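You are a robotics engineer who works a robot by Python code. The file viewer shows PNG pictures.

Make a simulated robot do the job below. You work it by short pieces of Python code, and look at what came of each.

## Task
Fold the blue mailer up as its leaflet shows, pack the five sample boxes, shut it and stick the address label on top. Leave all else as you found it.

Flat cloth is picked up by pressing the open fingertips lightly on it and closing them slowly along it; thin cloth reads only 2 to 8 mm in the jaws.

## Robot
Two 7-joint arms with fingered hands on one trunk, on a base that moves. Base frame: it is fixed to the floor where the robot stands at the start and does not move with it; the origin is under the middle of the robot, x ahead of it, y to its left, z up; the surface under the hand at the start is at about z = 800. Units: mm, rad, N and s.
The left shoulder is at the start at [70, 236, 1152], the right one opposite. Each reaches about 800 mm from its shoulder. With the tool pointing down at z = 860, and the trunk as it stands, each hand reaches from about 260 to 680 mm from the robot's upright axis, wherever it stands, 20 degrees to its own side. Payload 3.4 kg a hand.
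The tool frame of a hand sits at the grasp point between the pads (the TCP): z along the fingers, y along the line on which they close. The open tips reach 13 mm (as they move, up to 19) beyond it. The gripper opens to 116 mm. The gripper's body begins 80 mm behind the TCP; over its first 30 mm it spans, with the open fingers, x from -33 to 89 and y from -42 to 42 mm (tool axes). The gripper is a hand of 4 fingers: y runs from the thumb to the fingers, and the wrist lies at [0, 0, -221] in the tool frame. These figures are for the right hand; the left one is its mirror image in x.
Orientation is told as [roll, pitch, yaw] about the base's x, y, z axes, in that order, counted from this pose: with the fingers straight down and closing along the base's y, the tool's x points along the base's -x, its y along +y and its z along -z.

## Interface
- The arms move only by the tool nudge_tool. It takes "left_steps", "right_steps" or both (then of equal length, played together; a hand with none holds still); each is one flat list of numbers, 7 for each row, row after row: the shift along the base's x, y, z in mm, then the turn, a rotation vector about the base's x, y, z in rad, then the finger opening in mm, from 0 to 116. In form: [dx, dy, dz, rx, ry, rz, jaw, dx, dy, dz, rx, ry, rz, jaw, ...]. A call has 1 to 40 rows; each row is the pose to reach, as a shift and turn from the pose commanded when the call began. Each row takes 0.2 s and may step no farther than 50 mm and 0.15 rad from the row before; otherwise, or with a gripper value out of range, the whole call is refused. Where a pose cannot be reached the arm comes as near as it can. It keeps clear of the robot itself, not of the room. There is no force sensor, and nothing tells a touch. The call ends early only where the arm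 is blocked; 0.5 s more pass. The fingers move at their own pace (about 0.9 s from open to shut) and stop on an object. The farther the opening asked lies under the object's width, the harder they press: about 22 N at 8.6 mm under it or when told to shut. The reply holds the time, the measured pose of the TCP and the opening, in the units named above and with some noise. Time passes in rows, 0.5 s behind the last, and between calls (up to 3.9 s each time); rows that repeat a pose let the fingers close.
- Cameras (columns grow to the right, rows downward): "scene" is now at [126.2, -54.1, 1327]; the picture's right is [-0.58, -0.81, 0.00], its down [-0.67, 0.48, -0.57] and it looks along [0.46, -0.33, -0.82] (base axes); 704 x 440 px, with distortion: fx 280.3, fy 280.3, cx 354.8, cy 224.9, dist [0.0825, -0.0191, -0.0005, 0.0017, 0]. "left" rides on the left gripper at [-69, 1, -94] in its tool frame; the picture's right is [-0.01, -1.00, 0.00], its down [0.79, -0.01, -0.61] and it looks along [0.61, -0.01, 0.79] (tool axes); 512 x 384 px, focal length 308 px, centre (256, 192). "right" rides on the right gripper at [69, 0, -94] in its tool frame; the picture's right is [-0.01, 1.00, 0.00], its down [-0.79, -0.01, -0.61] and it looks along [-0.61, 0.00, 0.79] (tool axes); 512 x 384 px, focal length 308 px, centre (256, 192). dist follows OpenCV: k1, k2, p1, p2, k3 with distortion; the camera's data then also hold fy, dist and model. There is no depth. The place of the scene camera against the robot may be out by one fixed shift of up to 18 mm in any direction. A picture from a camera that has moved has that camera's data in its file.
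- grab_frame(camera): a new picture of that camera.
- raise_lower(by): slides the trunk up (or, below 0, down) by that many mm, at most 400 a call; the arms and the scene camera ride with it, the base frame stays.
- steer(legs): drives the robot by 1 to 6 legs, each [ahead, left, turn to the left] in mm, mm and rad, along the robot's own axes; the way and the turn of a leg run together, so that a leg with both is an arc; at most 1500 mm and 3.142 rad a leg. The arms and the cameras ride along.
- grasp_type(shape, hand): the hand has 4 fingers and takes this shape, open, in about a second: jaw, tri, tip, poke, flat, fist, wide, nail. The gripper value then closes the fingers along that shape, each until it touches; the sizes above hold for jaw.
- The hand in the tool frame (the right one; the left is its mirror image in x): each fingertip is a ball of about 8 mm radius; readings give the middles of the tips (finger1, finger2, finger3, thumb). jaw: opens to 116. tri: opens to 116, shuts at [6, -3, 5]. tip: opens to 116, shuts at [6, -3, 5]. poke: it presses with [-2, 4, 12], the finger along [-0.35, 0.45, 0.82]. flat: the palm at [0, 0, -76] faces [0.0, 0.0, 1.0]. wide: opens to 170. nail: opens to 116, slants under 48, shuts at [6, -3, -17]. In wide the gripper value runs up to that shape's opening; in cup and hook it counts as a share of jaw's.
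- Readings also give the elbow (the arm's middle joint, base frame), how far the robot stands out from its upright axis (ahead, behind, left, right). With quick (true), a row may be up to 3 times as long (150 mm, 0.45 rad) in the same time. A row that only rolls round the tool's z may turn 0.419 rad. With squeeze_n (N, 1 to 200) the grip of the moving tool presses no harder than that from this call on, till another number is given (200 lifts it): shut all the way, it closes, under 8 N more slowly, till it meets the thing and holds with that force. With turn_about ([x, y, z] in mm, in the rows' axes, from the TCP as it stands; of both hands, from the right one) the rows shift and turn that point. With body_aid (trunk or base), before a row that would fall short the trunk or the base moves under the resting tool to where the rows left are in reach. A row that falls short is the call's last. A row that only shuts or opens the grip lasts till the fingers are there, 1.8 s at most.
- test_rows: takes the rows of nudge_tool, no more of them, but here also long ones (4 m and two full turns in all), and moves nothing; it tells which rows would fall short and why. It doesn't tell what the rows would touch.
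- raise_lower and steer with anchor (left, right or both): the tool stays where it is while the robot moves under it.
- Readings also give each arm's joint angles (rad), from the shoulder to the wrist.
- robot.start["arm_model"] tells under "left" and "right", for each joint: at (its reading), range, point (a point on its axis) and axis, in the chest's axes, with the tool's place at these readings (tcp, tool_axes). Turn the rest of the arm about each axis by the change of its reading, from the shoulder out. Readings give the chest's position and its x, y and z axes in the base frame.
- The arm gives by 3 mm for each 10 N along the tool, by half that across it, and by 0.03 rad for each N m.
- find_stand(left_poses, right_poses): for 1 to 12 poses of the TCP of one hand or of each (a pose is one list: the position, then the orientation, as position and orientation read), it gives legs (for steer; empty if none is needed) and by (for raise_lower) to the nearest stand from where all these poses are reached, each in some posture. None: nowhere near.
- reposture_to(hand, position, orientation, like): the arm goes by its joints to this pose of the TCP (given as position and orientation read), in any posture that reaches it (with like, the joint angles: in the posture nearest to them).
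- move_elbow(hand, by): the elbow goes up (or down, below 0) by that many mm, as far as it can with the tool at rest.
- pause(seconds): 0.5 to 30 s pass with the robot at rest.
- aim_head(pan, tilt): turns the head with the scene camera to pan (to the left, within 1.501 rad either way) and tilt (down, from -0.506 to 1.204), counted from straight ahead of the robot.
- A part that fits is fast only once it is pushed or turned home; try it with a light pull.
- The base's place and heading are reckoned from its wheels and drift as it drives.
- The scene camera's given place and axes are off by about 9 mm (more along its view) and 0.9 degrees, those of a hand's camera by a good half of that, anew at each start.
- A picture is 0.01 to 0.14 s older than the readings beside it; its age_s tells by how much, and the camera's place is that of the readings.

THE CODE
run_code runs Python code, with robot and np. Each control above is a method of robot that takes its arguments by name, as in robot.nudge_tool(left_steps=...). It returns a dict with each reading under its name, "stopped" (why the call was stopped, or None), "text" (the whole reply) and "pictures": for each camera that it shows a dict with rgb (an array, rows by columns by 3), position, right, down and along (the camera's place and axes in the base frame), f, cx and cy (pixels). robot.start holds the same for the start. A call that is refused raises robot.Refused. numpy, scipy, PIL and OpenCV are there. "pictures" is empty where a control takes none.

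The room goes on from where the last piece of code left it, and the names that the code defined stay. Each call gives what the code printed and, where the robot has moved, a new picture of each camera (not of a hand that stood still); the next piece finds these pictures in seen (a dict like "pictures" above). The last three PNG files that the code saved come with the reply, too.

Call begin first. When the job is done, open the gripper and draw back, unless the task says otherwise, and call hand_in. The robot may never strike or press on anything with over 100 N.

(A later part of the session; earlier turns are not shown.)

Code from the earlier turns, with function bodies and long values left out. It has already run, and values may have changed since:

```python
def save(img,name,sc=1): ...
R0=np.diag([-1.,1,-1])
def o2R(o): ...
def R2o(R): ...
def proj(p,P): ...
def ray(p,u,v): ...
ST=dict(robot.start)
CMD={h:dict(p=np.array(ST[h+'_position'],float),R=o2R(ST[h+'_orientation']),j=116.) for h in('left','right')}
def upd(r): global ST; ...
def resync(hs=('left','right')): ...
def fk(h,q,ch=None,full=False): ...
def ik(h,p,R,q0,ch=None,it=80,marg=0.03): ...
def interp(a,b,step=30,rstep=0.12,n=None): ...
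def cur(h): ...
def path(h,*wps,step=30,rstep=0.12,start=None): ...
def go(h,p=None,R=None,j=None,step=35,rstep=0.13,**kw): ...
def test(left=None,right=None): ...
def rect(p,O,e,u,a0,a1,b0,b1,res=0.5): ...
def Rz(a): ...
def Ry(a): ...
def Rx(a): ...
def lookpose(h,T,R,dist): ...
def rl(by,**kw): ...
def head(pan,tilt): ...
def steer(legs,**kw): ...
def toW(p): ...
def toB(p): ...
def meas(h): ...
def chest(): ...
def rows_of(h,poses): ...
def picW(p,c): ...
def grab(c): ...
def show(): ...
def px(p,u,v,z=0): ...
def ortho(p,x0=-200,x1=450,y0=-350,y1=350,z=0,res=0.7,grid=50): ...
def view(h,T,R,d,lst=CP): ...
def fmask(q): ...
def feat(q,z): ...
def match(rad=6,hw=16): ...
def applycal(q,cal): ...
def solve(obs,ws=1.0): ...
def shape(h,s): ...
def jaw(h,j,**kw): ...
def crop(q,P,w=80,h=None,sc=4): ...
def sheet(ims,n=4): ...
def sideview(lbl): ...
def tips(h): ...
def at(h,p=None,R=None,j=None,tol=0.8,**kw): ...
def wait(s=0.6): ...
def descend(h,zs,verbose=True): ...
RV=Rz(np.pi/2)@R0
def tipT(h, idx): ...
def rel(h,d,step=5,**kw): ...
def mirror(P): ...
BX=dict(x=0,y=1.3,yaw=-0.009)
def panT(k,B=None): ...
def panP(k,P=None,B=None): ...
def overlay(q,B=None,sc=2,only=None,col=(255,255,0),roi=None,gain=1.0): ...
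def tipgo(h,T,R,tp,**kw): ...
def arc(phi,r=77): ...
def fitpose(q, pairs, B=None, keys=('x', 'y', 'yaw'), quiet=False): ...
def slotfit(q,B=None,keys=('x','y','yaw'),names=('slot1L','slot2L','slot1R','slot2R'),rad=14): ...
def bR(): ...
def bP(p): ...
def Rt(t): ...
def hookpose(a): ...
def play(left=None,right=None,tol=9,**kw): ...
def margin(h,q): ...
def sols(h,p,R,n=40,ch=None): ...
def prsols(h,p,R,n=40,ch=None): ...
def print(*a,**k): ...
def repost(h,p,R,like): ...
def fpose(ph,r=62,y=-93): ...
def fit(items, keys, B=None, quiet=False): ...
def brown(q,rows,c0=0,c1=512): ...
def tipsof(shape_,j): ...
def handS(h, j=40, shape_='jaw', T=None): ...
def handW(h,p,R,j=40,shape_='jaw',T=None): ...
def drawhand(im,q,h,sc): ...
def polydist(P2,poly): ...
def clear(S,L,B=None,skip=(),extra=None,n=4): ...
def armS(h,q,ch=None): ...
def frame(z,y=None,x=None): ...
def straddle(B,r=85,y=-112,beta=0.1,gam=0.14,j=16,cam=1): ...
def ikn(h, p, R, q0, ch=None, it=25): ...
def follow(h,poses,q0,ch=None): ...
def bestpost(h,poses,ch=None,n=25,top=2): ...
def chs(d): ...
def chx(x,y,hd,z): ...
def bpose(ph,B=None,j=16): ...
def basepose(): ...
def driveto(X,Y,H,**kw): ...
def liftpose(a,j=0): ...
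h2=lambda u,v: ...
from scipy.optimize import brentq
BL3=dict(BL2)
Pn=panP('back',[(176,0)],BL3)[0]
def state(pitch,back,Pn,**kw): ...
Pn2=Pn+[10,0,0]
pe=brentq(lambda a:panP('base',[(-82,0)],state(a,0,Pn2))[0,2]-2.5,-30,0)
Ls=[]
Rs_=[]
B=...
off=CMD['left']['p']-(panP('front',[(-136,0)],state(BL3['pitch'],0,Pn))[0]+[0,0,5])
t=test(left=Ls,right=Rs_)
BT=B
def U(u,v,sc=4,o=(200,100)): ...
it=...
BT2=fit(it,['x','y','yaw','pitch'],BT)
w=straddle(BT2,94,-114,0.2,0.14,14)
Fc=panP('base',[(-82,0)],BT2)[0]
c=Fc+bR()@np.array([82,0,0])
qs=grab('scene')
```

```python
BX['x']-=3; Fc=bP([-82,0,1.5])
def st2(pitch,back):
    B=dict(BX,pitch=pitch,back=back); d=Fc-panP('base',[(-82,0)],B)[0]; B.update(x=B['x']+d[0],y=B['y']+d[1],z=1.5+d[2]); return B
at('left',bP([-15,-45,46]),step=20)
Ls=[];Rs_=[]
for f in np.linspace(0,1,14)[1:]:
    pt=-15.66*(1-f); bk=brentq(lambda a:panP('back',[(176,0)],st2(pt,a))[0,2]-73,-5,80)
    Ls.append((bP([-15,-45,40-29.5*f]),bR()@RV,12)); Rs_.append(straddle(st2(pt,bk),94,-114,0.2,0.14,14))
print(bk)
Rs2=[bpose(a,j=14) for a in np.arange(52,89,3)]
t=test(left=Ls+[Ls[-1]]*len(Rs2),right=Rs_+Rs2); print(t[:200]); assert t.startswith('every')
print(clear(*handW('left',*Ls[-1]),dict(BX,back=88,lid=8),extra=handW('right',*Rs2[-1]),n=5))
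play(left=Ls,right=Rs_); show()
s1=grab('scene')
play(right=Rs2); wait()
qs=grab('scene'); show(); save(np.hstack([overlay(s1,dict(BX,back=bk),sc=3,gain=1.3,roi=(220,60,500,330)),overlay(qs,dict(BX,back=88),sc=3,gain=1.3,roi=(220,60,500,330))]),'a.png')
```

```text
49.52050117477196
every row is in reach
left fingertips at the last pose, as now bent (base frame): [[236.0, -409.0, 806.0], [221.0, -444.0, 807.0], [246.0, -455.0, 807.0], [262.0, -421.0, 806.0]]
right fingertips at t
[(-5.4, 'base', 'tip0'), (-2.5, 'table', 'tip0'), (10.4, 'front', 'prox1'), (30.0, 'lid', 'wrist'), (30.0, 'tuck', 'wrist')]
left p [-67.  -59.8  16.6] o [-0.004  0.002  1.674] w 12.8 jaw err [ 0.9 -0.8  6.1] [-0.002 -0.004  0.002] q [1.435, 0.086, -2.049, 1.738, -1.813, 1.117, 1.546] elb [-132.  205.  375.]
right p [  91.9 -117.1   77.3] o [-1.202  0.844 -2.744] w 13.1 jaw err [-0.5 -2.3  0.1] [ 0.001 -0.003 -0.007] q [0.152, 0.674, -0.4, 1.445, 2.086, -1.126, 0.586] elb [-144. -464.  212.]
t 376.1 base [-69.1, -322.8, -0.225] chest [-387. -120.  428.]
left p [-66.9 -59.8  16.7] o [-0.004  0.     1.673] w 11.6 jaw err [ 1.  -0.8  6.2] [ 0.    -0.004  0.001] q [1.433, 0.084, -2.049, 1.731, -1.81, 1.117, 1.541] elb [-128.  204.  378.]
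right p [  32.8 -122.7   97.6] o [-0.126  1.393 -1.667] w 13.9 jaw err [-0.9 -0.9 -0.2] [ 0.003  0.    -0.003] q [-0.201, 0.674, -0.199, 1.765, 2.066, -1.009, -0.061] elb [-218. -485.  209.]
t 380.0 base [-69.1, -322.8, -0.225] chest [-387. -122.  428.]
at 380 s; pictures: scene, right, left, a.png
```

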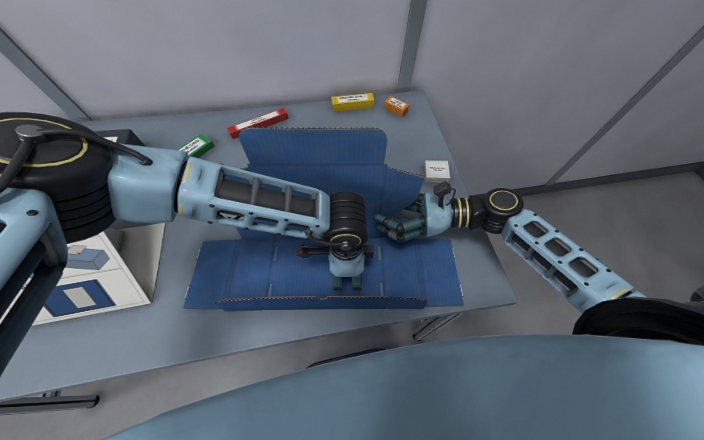

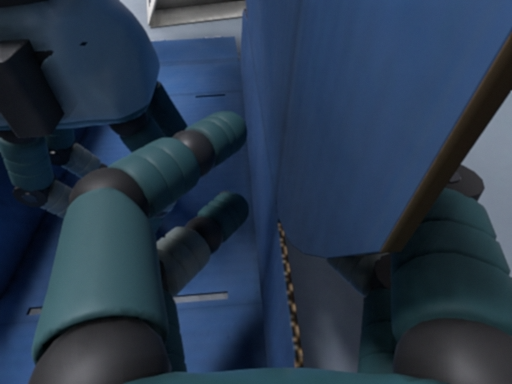

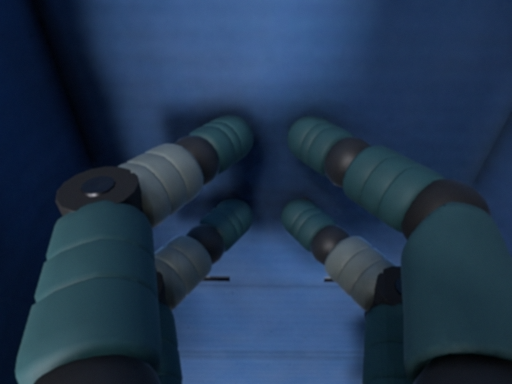

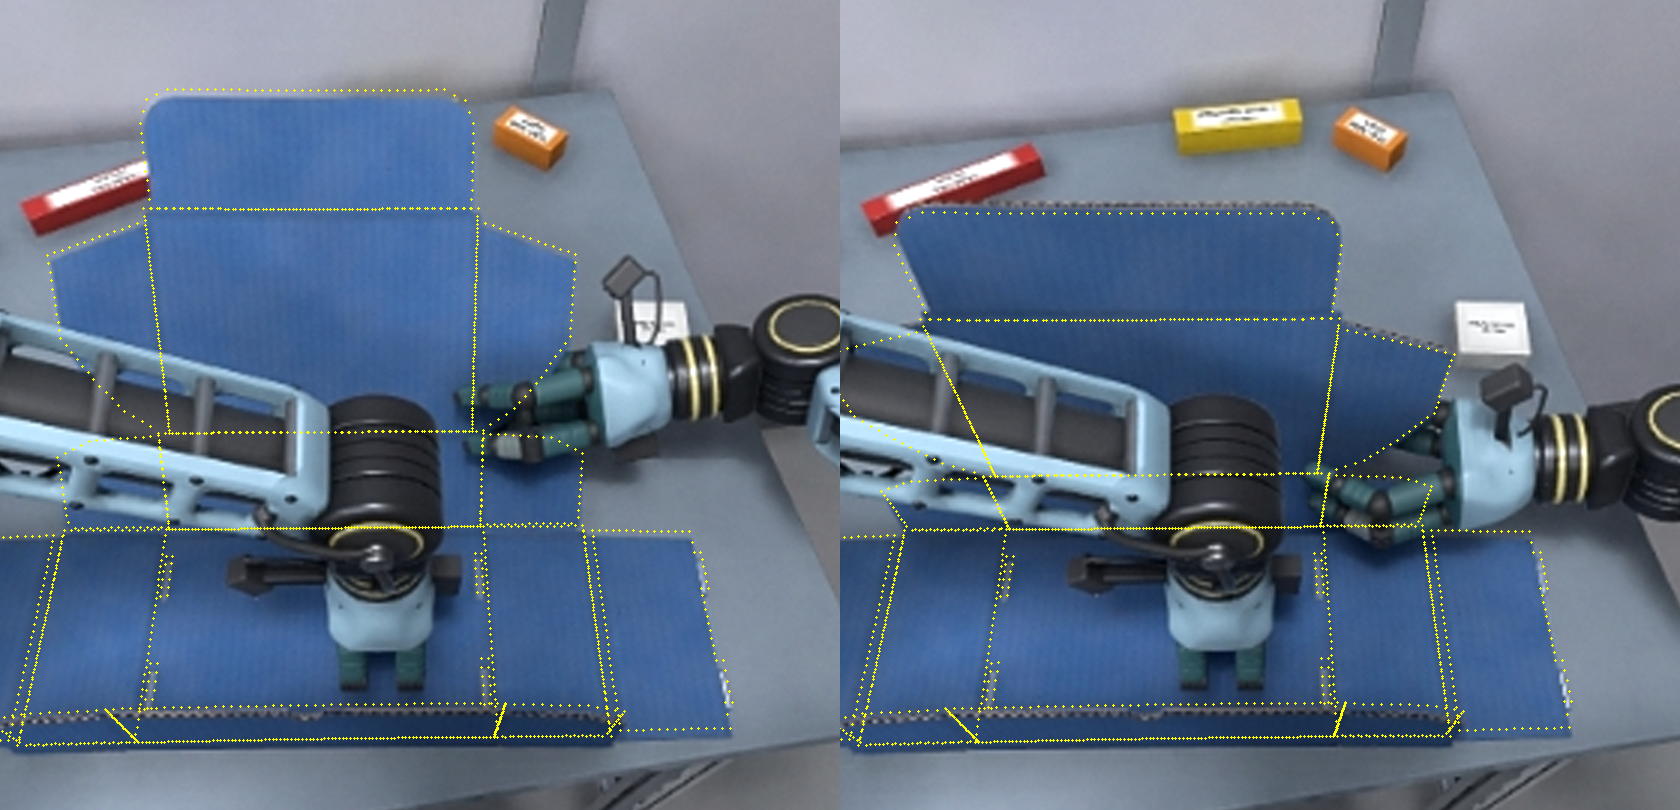

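```python
play(right=[bpose(a,j=14) for a in np.arange(90,100,3)])
play(right=[bpose(a,j=14) for a in np.arange(96,62,-4)]); wait()
qs=grab('scene'); B2=slotfit(qs,names=('slot1L','slot1R')); BX.update(B2)
save(overlay(qs,dict(BX,back=64),sc=4,gain=1.3,roi=(180,60,520,330)),'a.png')
def brace(zd,xd,y=-105):
    R=bR()@frame(zd,x=xd); S,L=handW('left',np.zeros(3),R,0); tipS=S[np.char.startswith(L,'tip')]
    Q=tipS[:,:3]@bR(); i=(Q[:,0]).argmax(); p=bP([-82-1.5-9,y,0])-tipS[i,:3]; p[2]=2.5-(S[:,2]-S[:,3]).min()
    return (p,R,0)
for zd,xd in[((0.6,-0.55,-0.58),(-0.6,-0.8,0)),((0.7,-0.3,-0.65),(-0.3,-1,0)),((0.7,-0.3,-0.65),(0.3,1,0)),((0.75,0,-0.66),(0,-1,0)),((0.55,-0.65,-0.5),(0,-0.6,0.8))]:
    w=brace(zd,xd); print(zd,xd,w[0].round(),clear(*handW('left',*w),dict(BX,back=141,lid=6),skip=('table','base'),n=4))
    for m,Q in bestpost('left',[w],n=14,top=3): print('    ',round(m,2),Q[0].round(2),clear(*armS('left',Q[0]),dict(BX,back=141,lid=6),n=2))
```

```text
slot1L 0.96; slot1R 0.96; {'x': -62.0303, 'y': -12.9886, 'yaw': 0.0972} res [-0.2 -0.   0.2 -0. ]
(0.6, -0.55, -0.58) (-0.6, -0.8, 0) [-162. -137.   24.] [(2.0, 'front', 'tip3'), (11.9, 'feR', 'tip3'), (21.9, 'tuck', 'wrist'), (24.6, 'sideR', 'tip0')]
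     0.37 [ 0.75  0.43 -2.14  2.14 -0.53 -1.11 -1.64] [(5.9, 'tuck', 'forearm'), (69.4, 'lid', 'forearm')]
     0.37 [ 0.52  0.54 -1.93  2.14 -0.57 -1.   -1.85] [(24.1, 'tuck', 'forearm'), (86.3, 'lid', 'forearm')]
     0.37 [ 0.08  0.6  -1.52  2.14 -0.56 -0.81 -2.21] [(41.5, 'tuck', 'forearm'), (101.1, 'lid', 'forearm')]
(0.7, -0.3, -0.65) (-0.3, -1, 0) [-158. -143.   21.] [(1.8, 'front', 'tip3'), (11.8, 'feR', 'tip3'), (22.1, 'sideR', 'tip3'), (29.6, 'tuck', 'palm')]
     0.46 [ 0.35  0.34 -1.84  2.05 -0.58 -1.36 -1.76] [(38.7, 'tuck', 'forearm'), (100.8, 'lid', 'forearm')]
     0.46 [-0.11  0.38 -1.46  2.05 -0.75 -1.12 -2.08] [(60.4, 'tuck', 'forearm'), (122.3, 'lid', 'forearm')]
     0.32 [-0.79  0.09 -0.9   2.05 -0.84 -0.63 -2.68] [(80.8, 'tuck', 'forearm'), (144.6, 'lid', 'forearm')]
(0.7, -0.3, -0.65) (0.3, 1, 0) [-158. -143.   21.] [(1.8, 'front', 'tip1'), (11.8, 'feR', 'tip1'), (22.1, 'sideR', 'tip1'), (29.6, 'tuck', 'palm')]
     0.46 [-0.5   0.27 -1.13  2.05  2.3   0.86 -2.37] [(73.0, 'tuck', 'forearm'), (135.6, 'lid', 'forearm')]
     0.46 [-0.05  0.38 -1.5   2.05 -0.74 -1.15  1.1 ] [(58.5, 'tuck', 'forearm'), (120.4, 'lid', 'forearm')]
     0.17 [ 1.07 -0.12 -2.39  2.05 -0.06 -1.61  2.11] [(-4.4, 'tuck', 'forearm'), (60.9, 'lid', 'forearm')]
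(0.75, 0, -0.66) (0, -1, 0) [-155. -108.   20.] [(1.8, 'front', 'tip2'), (11.8, 'feR', 'tip2'), (21.4, 'sideR', 'tip1'), (32.1, 'tuck', 'palm')]
     0.49 [ 0.    0.27 -1.59  1.96 -0.83 -1.51 -1.79] [(60.4, 'tuck', 'forearm'), (122.3, 'lid', 'forearm')]
     0.4 [-0.75  0.04 -0.99  1.96  1.87  0.89  0.98] [(83.9, 'tuck', 'forearm'), (147.7, 'lid', 'forearm')]
     0.24 [-0.91 -0.08 -0.88  1.96  1.78  0.72  0.92] [(86.8, 'tuck', 'forearm'), (151.5, 'lid', 'forearm')]
(0.55, -0.65, -0.5) (0, -0.6, 0.8) [-154. -122.   31.] [(-1.5, 'front', 'prox3'), (8.0, 'feR', 'tip2'), (9.3, 'tuck', 'wrist'), (21.9, 'lid', 'palm')]
     0.35 [-0.65  0.36 -0.73  2.16  0.32 -0.49 -2.57] [(49.1, 'tuck', 'forearm'), (106.9, 'lid', 'forearm')]
     0.35 [ 0.25  0.72 -1.61  2.16 -0.56 -0.61 -1.01] [(23.8, 'tuck', 'forearm'), (80.6, 'lid', 'forearm')]
     0.35 [-0.52  0.47 -0.84  2.16  0.14 -0.45 -2.26] [(45.8, 'tuck', 'forearm'), (103.1, 'lid', 'forearm')]
at 385 s; pictures: scene, right, a.png
```

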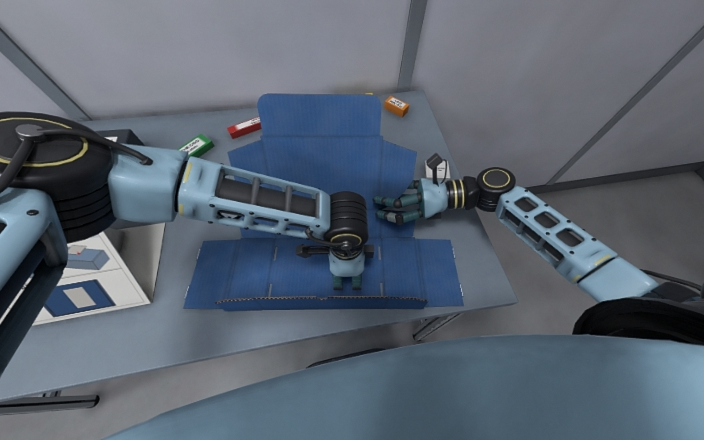

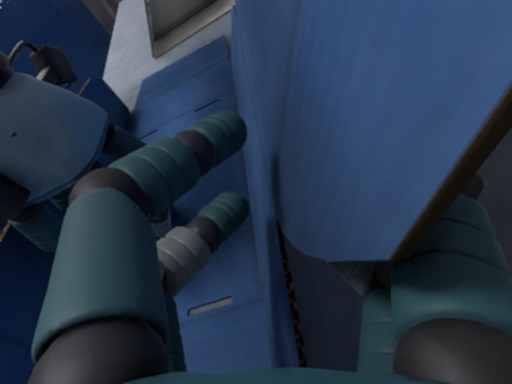

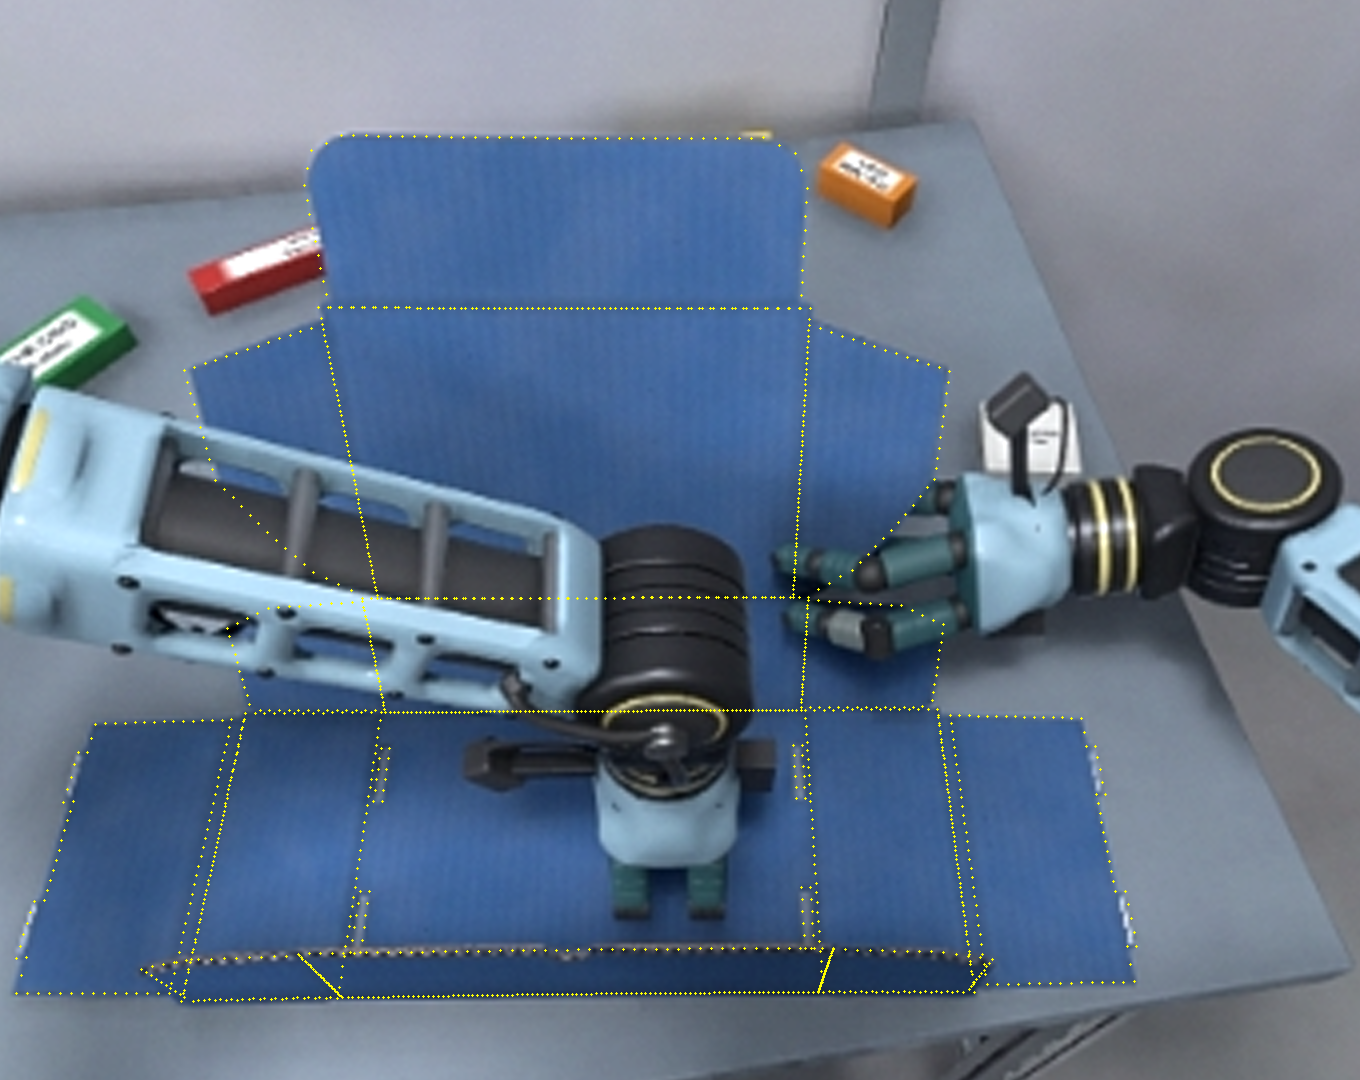

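```python
BX.update(back=64,front=89)
rel('left',[0,0,30],step=15); go('left',bP([-30,20,170]),None,0)
def chestS():
    c,R=chest(); return np.array([np.r_[c+R@np.array([50,y,z]),65] for y in(-90,-30,30,90) for z in(-120,-60,0,60)]),np.array(['chest']*16)
def other(h):
    o='left' if h=='right' else 'right'; p,R=meas(o); S,L=handW(o,p,R,T=ST[o+'_fingertips']); A,LA=armS(o,ST[o+'_joint angles']); C,LC=chestS()
    return np.r_[S,A,C],np.r_[L,LA,LC]
def jpath(h,q1,B=None,j=None,n=14,q0=None):
    q0=np.array(ST[h+'_joint angles'] if q0 is None else q0); worst=[]
    for f in np.linspace(0,1,n):
        q=q0+(np.array(q1)-q0)*f; p,R=fk(h,q); S,L=handW(h,p,R,T=ST[h+'_fingertips']); A,LA=armS(h,q); m=LA!='upper'
        worst.append((clear(np.r_[S,A[m]],np.r_[L,LA[m]],B,extra=other(h),n=1)[0],round(f,2),p.round()))
    return sorted(worst,key=lambda w:w[0][0])[:3]
wb=brace((0.68,-0.35,-0.64),(-0.35,-1,0),y=-112)
preb=(wb[0]+[-10,50,110],wb[1],0)
for q0 in([0.2,0.5,-1.65,2.2,-0.6,-1.1,-2.0],[0.7,0.4,-2.1,2.2,-0.5,-1.3,-1.6]):
    q,e=ikn('left',preb[0],preb[1],q0); print(q,e,jpath('left',q),follow('left',interp(preb,wb),q)[1][-1])
```

```text
[ 0.175  0.525 -1.627  2.511 -0.552 -1.445 -2.152] 3.700615803089422e-05 [((-61.5, 'other:chest', 'wrist'), np.float64(1.0), array([-168.,  -99.,  132.])), ((-48.9, 'other:chest', 'wrist'), np.float64(0.92), array([-131., -126.,  175.])), ((-35.1, 'other:chest', 'wrist'), np.float64(0.85), array([-112., -154.,  221.]))] [ 0.14   0.386 -1.661  2.052 -0.652 -1.196 -1.947]
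[ 0.702  0.414 -1.968  2.511 -0.353 -1.642 -1.753] 4.3232048859492294e-05 [((-61.5, 'other:chest', 'wrist'), np.float64(1.0), array([-168.,  -99.,  132.])), ((-48.3, 'other:chest', 'wrist'), np.float64(0.92), array([-139., -134.,  166.])), ((-33.7, 'other:chest', 'wrist'), np.float64(0.85), array([-125., -167.,  204.]))] [ 0.568  0.272 -2.02   2.052 -0.467 -1.402 -1.61 ]
at 387 s; pictures: scene, left
```

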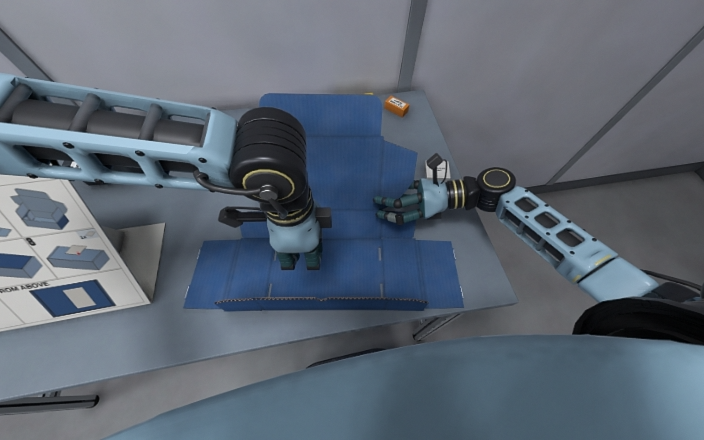

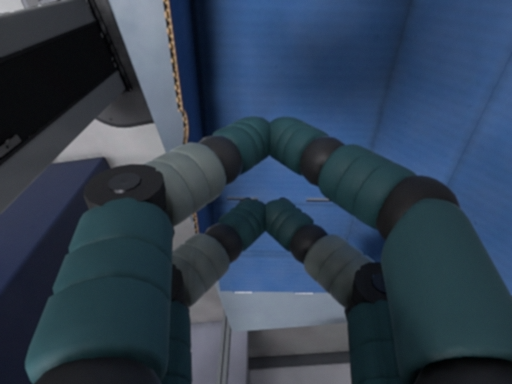

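```python
go('left',bP([-15,-45,110]),None,12); at('left',bP([-15,-45,24])); descend('left',[16,11.5],False)
def ppose(ph,pre=0,j=0):
    B=dict(BX,back=ph); f=lambda v:np.interp(ph,[50,100,140],v)
    p,R,_=straddle(B,94-pre,-114,f([0.19,0.18,0.18]),f([0.12,0.05,-0.06]),0)
    return (p,R,j)
at('right',*ppose(64,0,14)[:2],14); jaw('right',0,squeeze_n=30); show(); print(ST['right_fingertips'])
play(right=[ppose(a,min(3.5,(a-64)*0.25)) for a in np.arange(66,97,3)]); wait(); show(); print(ST['right_fingertips'])
qs=grab('scene'); slotfit(qs,names=('slot1L','slot1R'))
save(overlay(qs,dict(BX,back=96),sc=3,gain=1.3,roi=(180,60,520,330)),'a.png')
print(clear(*handW('right',*ppose(140,3)),dict(BX,back=140),n=6))
```

```text
left p [-71.5 -59.5  17.5] o [0.001 0.003 1.673] w 12.3 jaw err [ 1.1 -0.3  6. ] [-0.003  0.001  0.001] q [1.443, 0.094, -2.051, 1.763, -1.812, 1.115, 1.559] elb [-132.  208.  377.]
right p [  72.1 -117.9   86.2] o [-1.106  1.087 -2.644] w 1.8 jaw err [-1.4  0.6  0.1] [ 0.002 -0.004 -0.008] q [0.028, 0.693, -0.33, 1.576, 2.098, -1.07, 0.349] elb [-171. -476.  209.]
t 394.9 base [-69.1, -322.8, -0.225] chest [-386. -120.  426.]
[[18.8, 11.1, 3.3], [-18.6, 7.2, 3.9], [-18.7, -4.7, 2.4], [18.8, -1.3, 1.6]]
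left p [-72.7 -59.2  17.7] o [-0.004  0.     1.674] w 11.2 jaw err [-0.1  0.1  6.2] [ 0.    -0.004  0.002] q [1.436, 0.087, -2.056, 1.749, -1.817, 1.112, 1.557] elb [-132.  204.  380.]
right p [  23.7 -121.9   96.6] o [ 0.639  1.367 -0.904] w 1.6 jaw err [0.7 1.8 4.1] [ 0.011 -0.006 -0.003] q [-0.248, 0.656, -0.175, 1.792, 2.061, -0.998, -0.22] elb [-232. -485.  209.]
t 398.4 base [-69.1, -322.8, -0.225] chest [-388. -120.  428.]
[[18.8, 11.1, 3.3], [-18.6, 7.2, 3.9], [-18.7, -4.7, 2.4], [18.8, -1.3, 1.6]]
slot1L 0.96; slot1R 0.96; {'x': -64.5803, 'y': -12.2694, 'yaw': 0.0804} res [-0.1 -0.   0.1 -0. ]
[(-3.1, 'back', 'tip2'), (-3.1, 'lid', 'tip3'), (-2.5, 'wingR', 'tip3'), (-1.6, 'beR', 'tip2'), (13.4, 'sideR', 'prox2'), (16.3, 'table', 'prox2')]
at 398 s; pictures: scene, right, left, a.png
```

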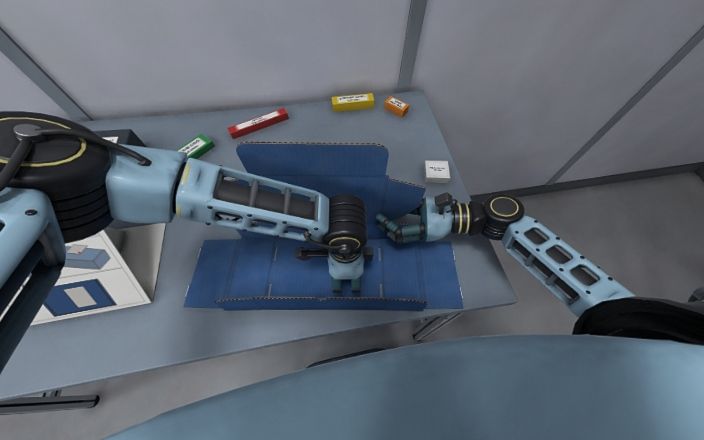

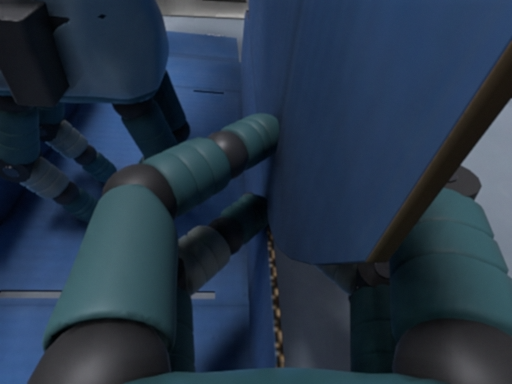

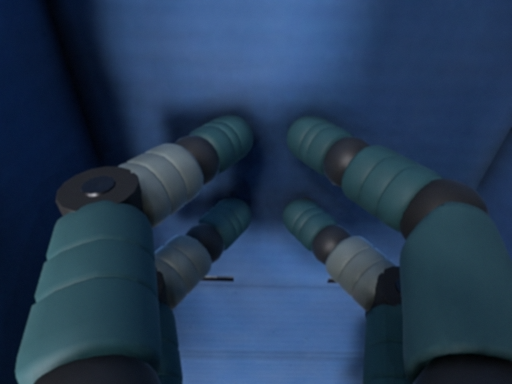

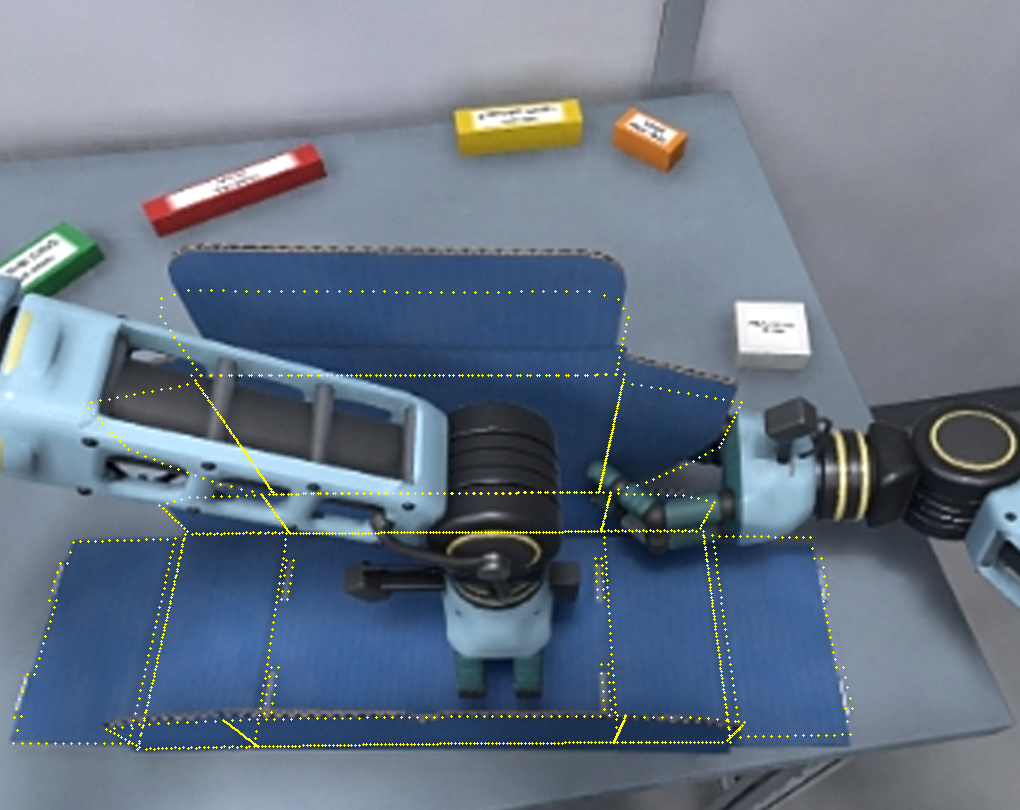

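```python
pa=path('left',(bP([-15,-45,40]),),(bP([-25,-20,130]),),([-110,160,200],),([-130,230,260],None,60),step=25)
t=test(left=pa); print(t[:100]); assert t.startswith('every')
play(left=pa); wait()
qs=grab('scene'); BX.update(slotfit(qs,names=('slot1L','slot1R')))
play(right=[ppose(a,np.interp(a,[96,115],[3.5,2.5])) for a in np.arange(96,117,3)]); wait(); show()
qs=grab('scene'); save(overlay(qs,dict(BX,back=114),sc=3,gain=1.3,roi=(160,100,520,350)),'a.png')
```

```text
every row is in reach
left fingertips at the last pose, as now bent (base frame): [[326.0, -127.0, 1
slot1L 0.96; slot1R 0.96; {'x': -64.5648, 'y': -12.4467, 'yaw': 0.0846} res [-0.1 -0.   0.1 -0. ]
left p [-129.8  229.7  261.3] o [0.002 0.003 1.674] w 59.4 jaw err [ 0.2 -0.3  1.3] [-0.003  0.002  0.002] q [2.004, 1.319, -1.824, 2.311, -1.379, 1.623, 0.787] elb [-379.  401.  459.]
right p [  -9.4 -125.9   90.7] o [ 1.226  1.115 -0.316] w 0.9 jaw err [-0.6  1.1  4.2] [ 0.01  -0.006 -0.003] q [-0.401, 0.595, -0.099, 1.876, 2.019, -0.998, -0.565] elb [-268. -483.  206.]
t 406.3 base [-69.1, -322.8, -0.225] chest [-389. -119.  427.]
at 406 s; pictures: scene, right, left, a.png
```

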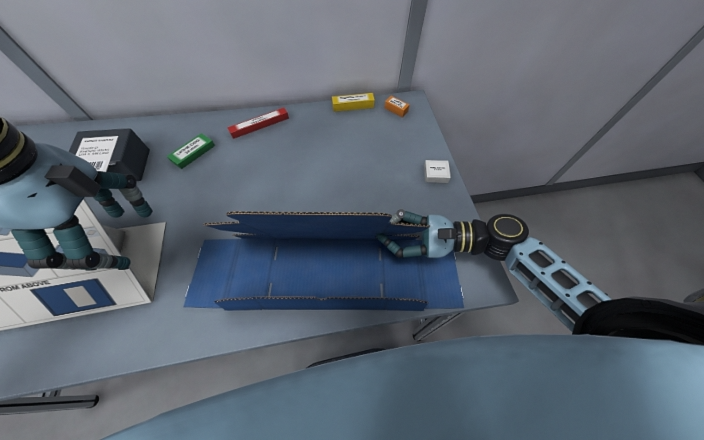

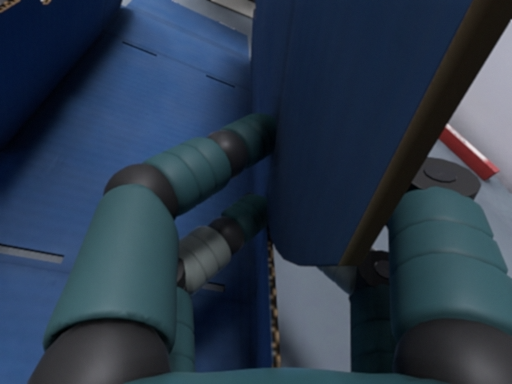

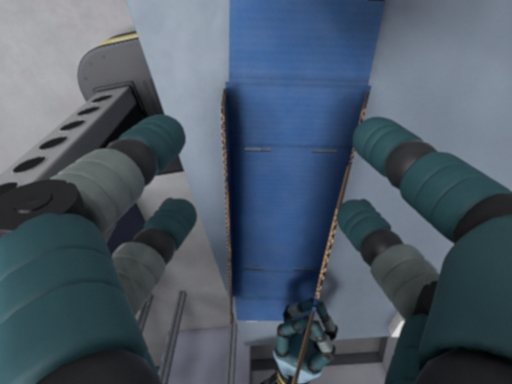

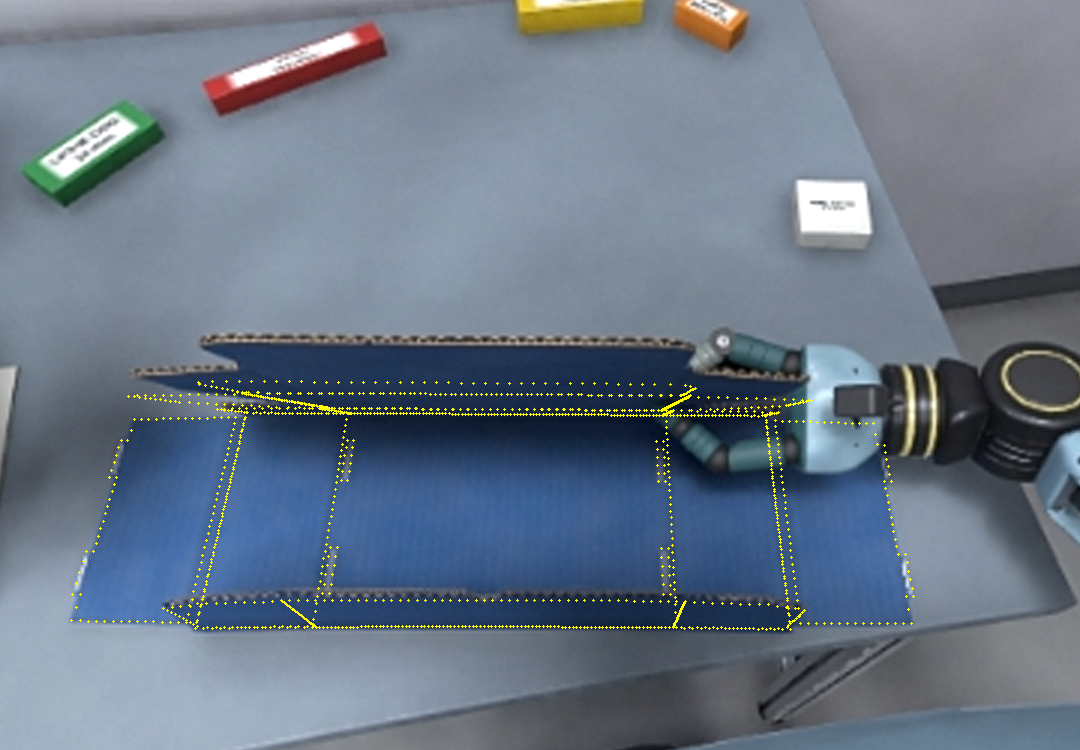

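```python
play(right=[ppose(a,2.0) for a in np.arange(117,137,3)]); wait(); show()
ql=grab('left'); qs=grab('scene')
save(overlay(ql,dict(BX,back=135),sc=3,gain=1.5,roi=(150,40,420,380)),'a.png')
```

```text
left p [-129.7  230.1  261.1] o [0.002 0.003 1.674] w 59.4 jaw err [0.3 0.1 1.1] [-0.003  0.002  0.002] q [2.004, 1.319, -1.824, 2.311, -1.379, 1.623, 0.787] elb [-379.  401.  459.]
right p [ -39.8 -127.3   72.1] o [ 1.357  0.763 -0.157] w 0.6 jaw err [-2.9  2.5  3.5] [ 0.006 -0.007  0.004] q [-0.503, 0.515, -0.059, 1.89, 1.963, -1.033, -0.988] elb [-300. -479.  204.]
t 408.8 base [-69.1, -322.8, -0.225] chest [-388. -118.  427.]
at 409 s; pictures: scene, right, a.png
```

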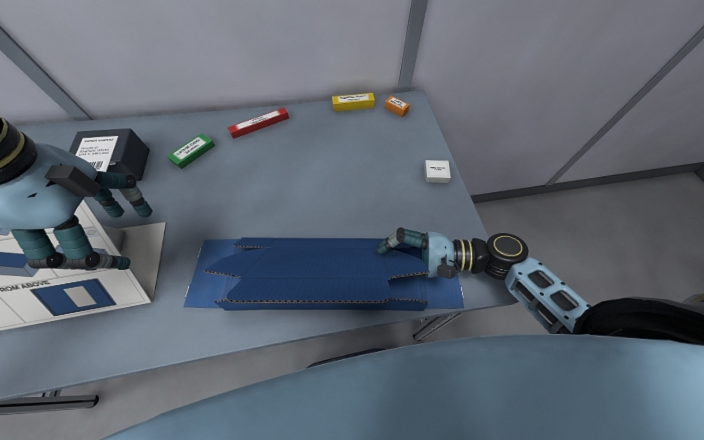

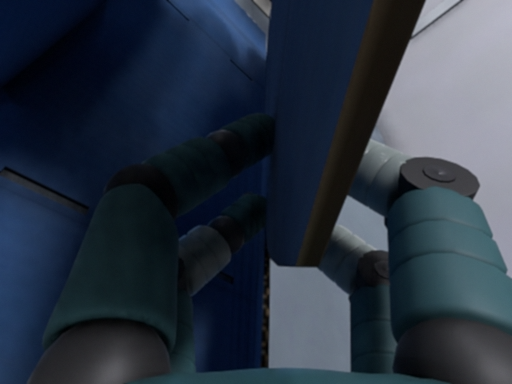

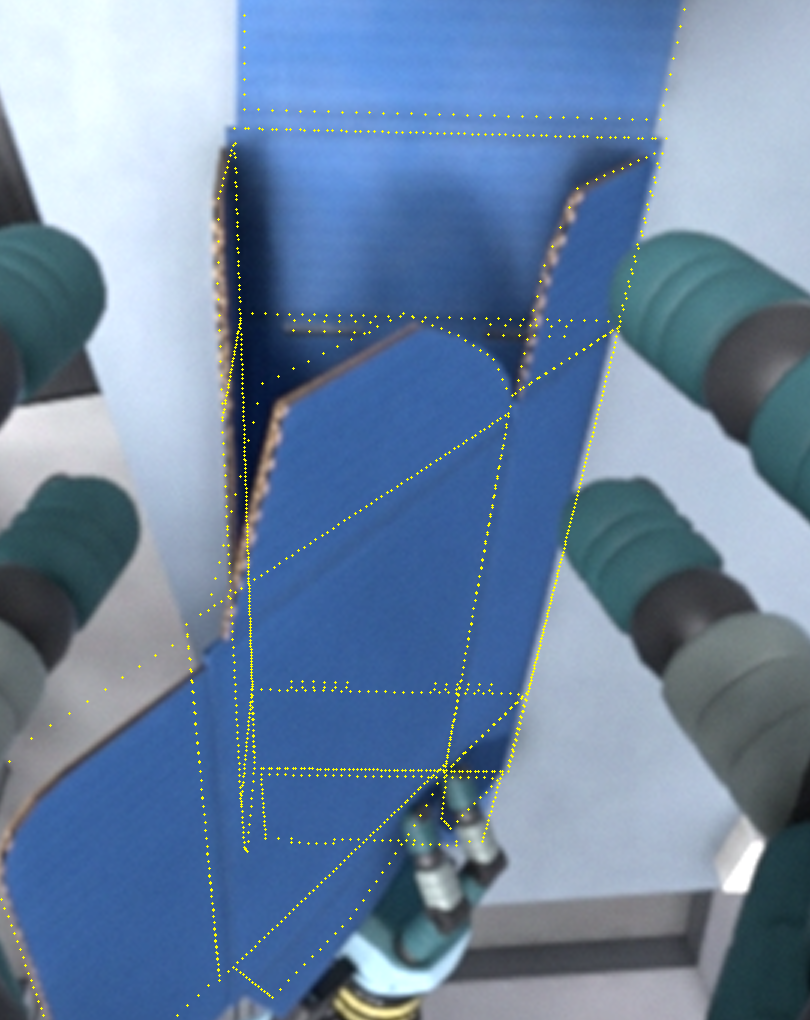

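```python
play(right=[ppose(137,2.0)]*2+[ppose(a,np.interp(a,[94,120],[0,2])) for a in np.arange(134,93,-4)])
jaw('right',30,squeeze_n=200); wait(1.5); show()
ql=grab('left'); qs=grab('scene'); BX.update(slotfit(qs,names=('slot1L','slot1R')))
save(overlay(ql,dict(BX,back=92),sc=3,gain=1.5,roi=(150,40,480,380)),'a.png')
save(overlay(qs,dict(BX,back=92),sc=3,gain=1.3,roi=(160,100,520,350)),'b.png')
```

```text
left p [-128.4  230.2  259.3] o [0.003 0.003 1.674] w 59.4 jaw err [ 1.6  0.2 -0.7] [-0.003  0.003  0.002] q [2.002, 1.321, -1.826, 2.314, -1.382, 1.62, 0.789] elb [-383.  402.  463.]
right p [  21.  -124.6   97. ] o [ 0.462  1.38  -1.088] w 30.3 jaw err [-1.  -0.6  0.8] [ 0.006 -0.004  0.002] q [-0.272, 0.661, -0.166, 1.808, 2.059, -0.988, -0.185] elb [-233. -490.  211.]
t 415.1 base [-69.1, -322.8, -0.225] chest [-386. -118.  429.]
slot1L 0.96; slot1R 0.95; {'x': -61.875, 'y': -10.9039, 'yaw': 0.0655} res [-0.2 -0.   0.2 -0. ]
at 415 s; pictures: scene, right, a.png, b.png
```

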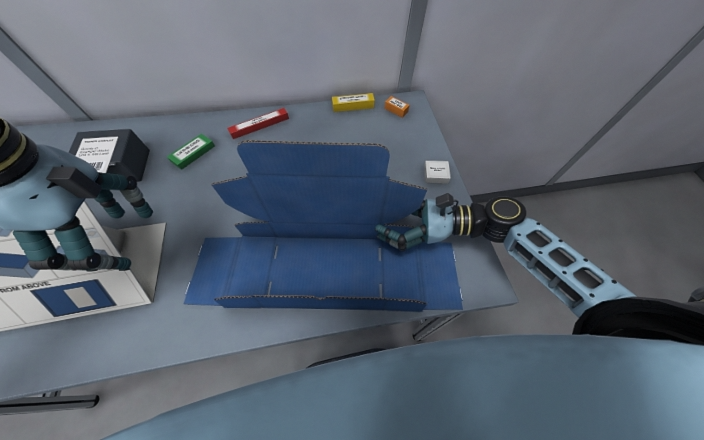

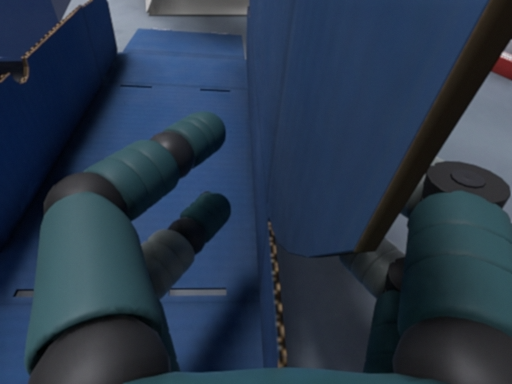

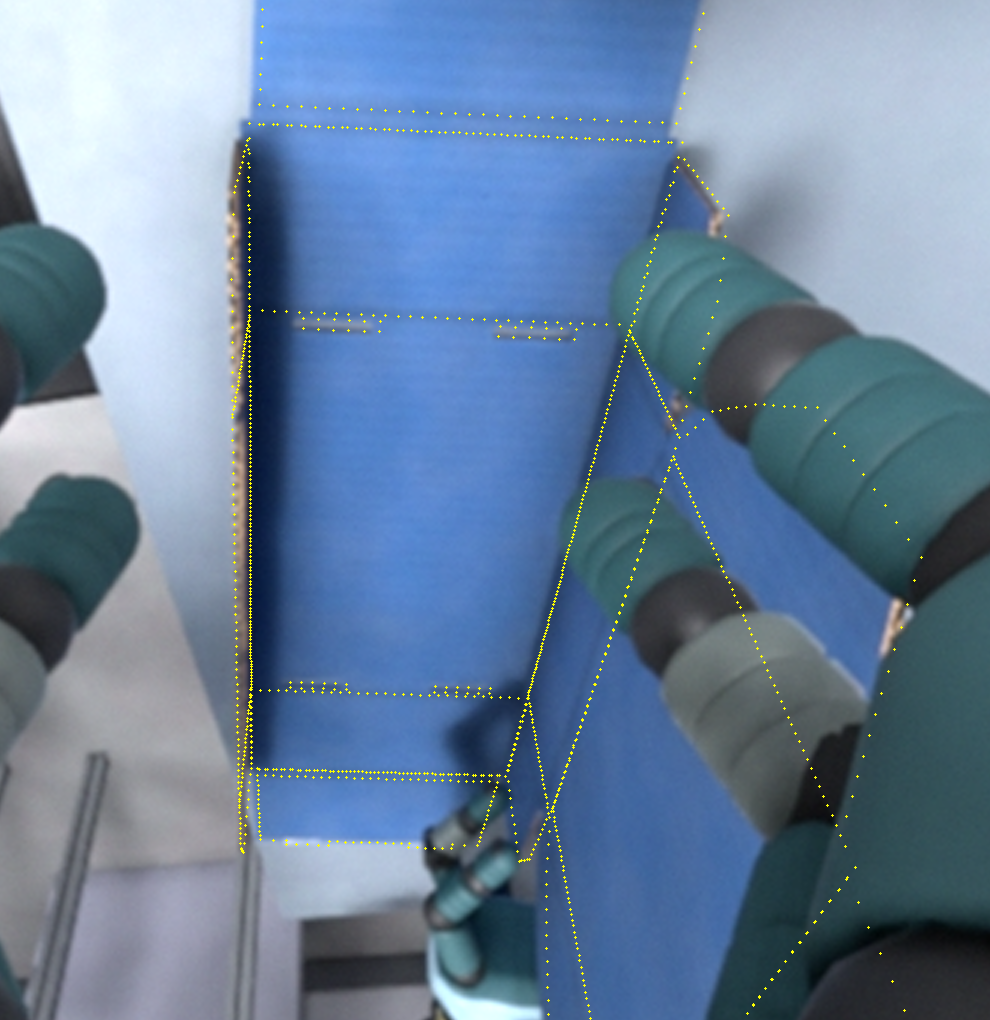

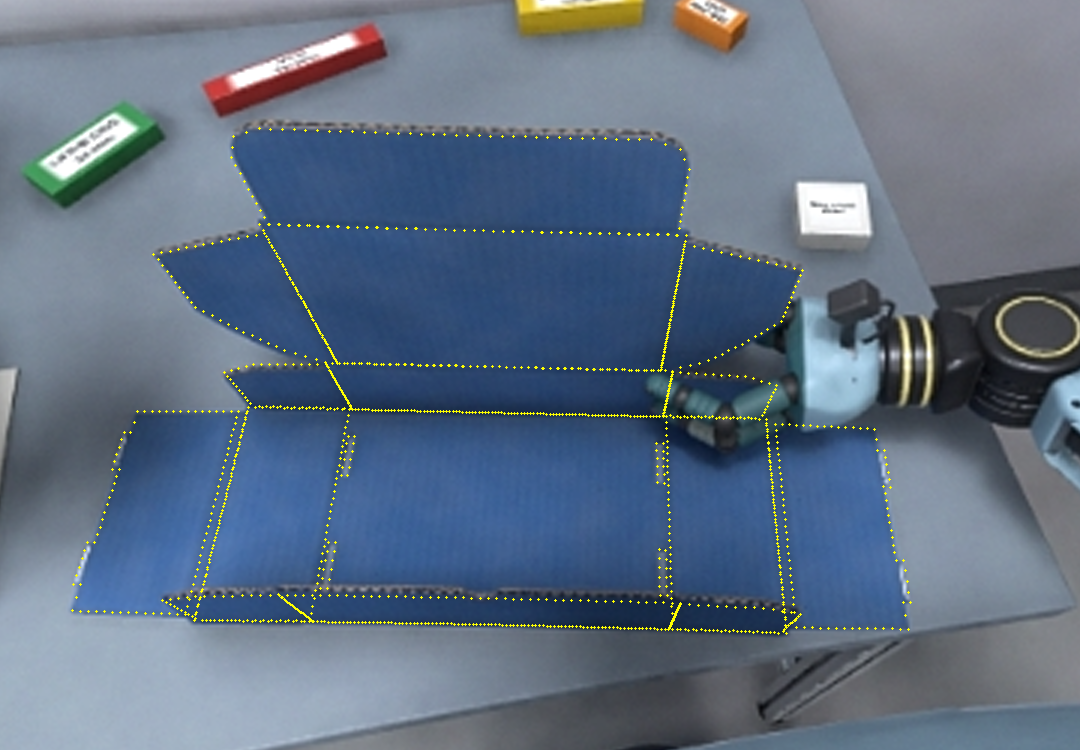

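```python
BX.update(back=92.5,lid=-1,front=91)
jaw('right',36)
rel('right',bR()@np.array([0,-105,12]),step=15)
pa=path('right',([10,-260,170],Rx(-0.7)@CMD['right']['R']),([-30,-290,230],Rz(-1.3)@R0))
t=test(right=pa); print(t[:100]); assert t.startswith('every'); play(right=pa); wait()
qs=grab('scene'); show(); save(ortho(qs,-300,620,-480,650,z=0,res=0.9),'a.png')
```

```text
right hand would fall short: row 11, 12 (row 11: joint 4 at its end (1 is at the shoulder); short by
Traceback (most recent call last):
  File "code64", line 6, in <module>
    t=test(right=pa); print(t[:100]); assert t.startswith('every'); play(right=pa); wait()
                                             ~~~~~~~~~~~~^^^^^^^^^
AssertionError
at 418 s; pictures: scene, right
```

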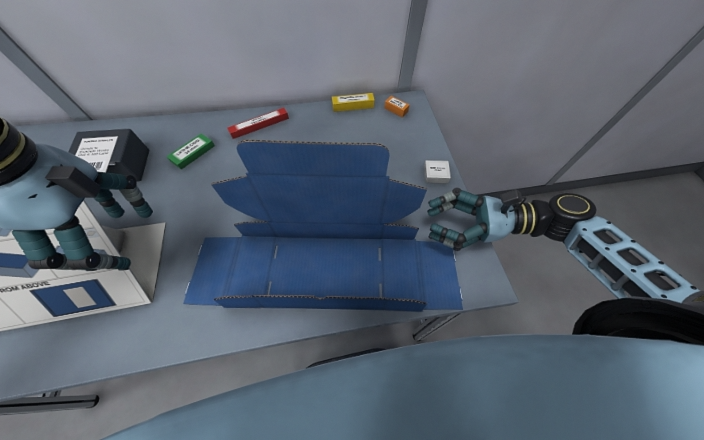

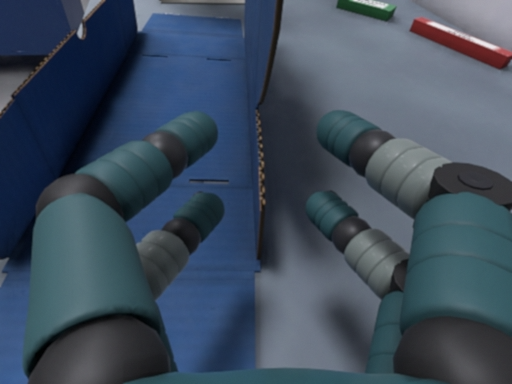

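```python
def run(left=None,right=None,**kw):
    P={h:v for h,v in(('left',left),('right',right)) if v}
    n=max(len(v) for v in P.values()); k=max(1,int(np.ceil(n/38)))
    t=test(**{h:([(v+[v[-1]]*n)[i] for i in range(k-1,n,k)]+[v[-1]]) for h,v in P.items()})
    if not t.startswith('every'): print(t[:400]); raise RuntimeError('not in reach')
    return play(left=left,right=right,**kw)
run(right=path('right',([40,-270,150],Rx(-0.7)@CMD['right']['R']),([60,-320,180],Rz(-1.3)@R0))); wait()
qs=grab('scene'); show(); save(ortho(qs,-300,620,-480,650,z=0,res=0.9),'a.png')
```

```text
left p [-128.   229.9  259.9] o [0.003 0.003 1.674] w 59.4 jaw err [ 2.  -0.1 -0.1] [-0.003  0.003  0.002] q [2.005, 1.321, -1.822, 2.314, -1.377, 1.625, 0.789] elb [-383.  402.  465.]
right p [  59.5 -319.   180.9] o [-0.002  0.005 -1.297] w 35.5 jaw err [-0.5  1.   0.9] [0.004 0.003 0.003] q [-0.731, 1.723, 0.606, 2.215, 1.587, -1.396, 0.763] elb [-124. -563.  458.]
t 421.6 base [-69.1, -322.8, -0.225] chest [-387. -118.  427.]
at 422 s; pictures: scene, right, a.png
```

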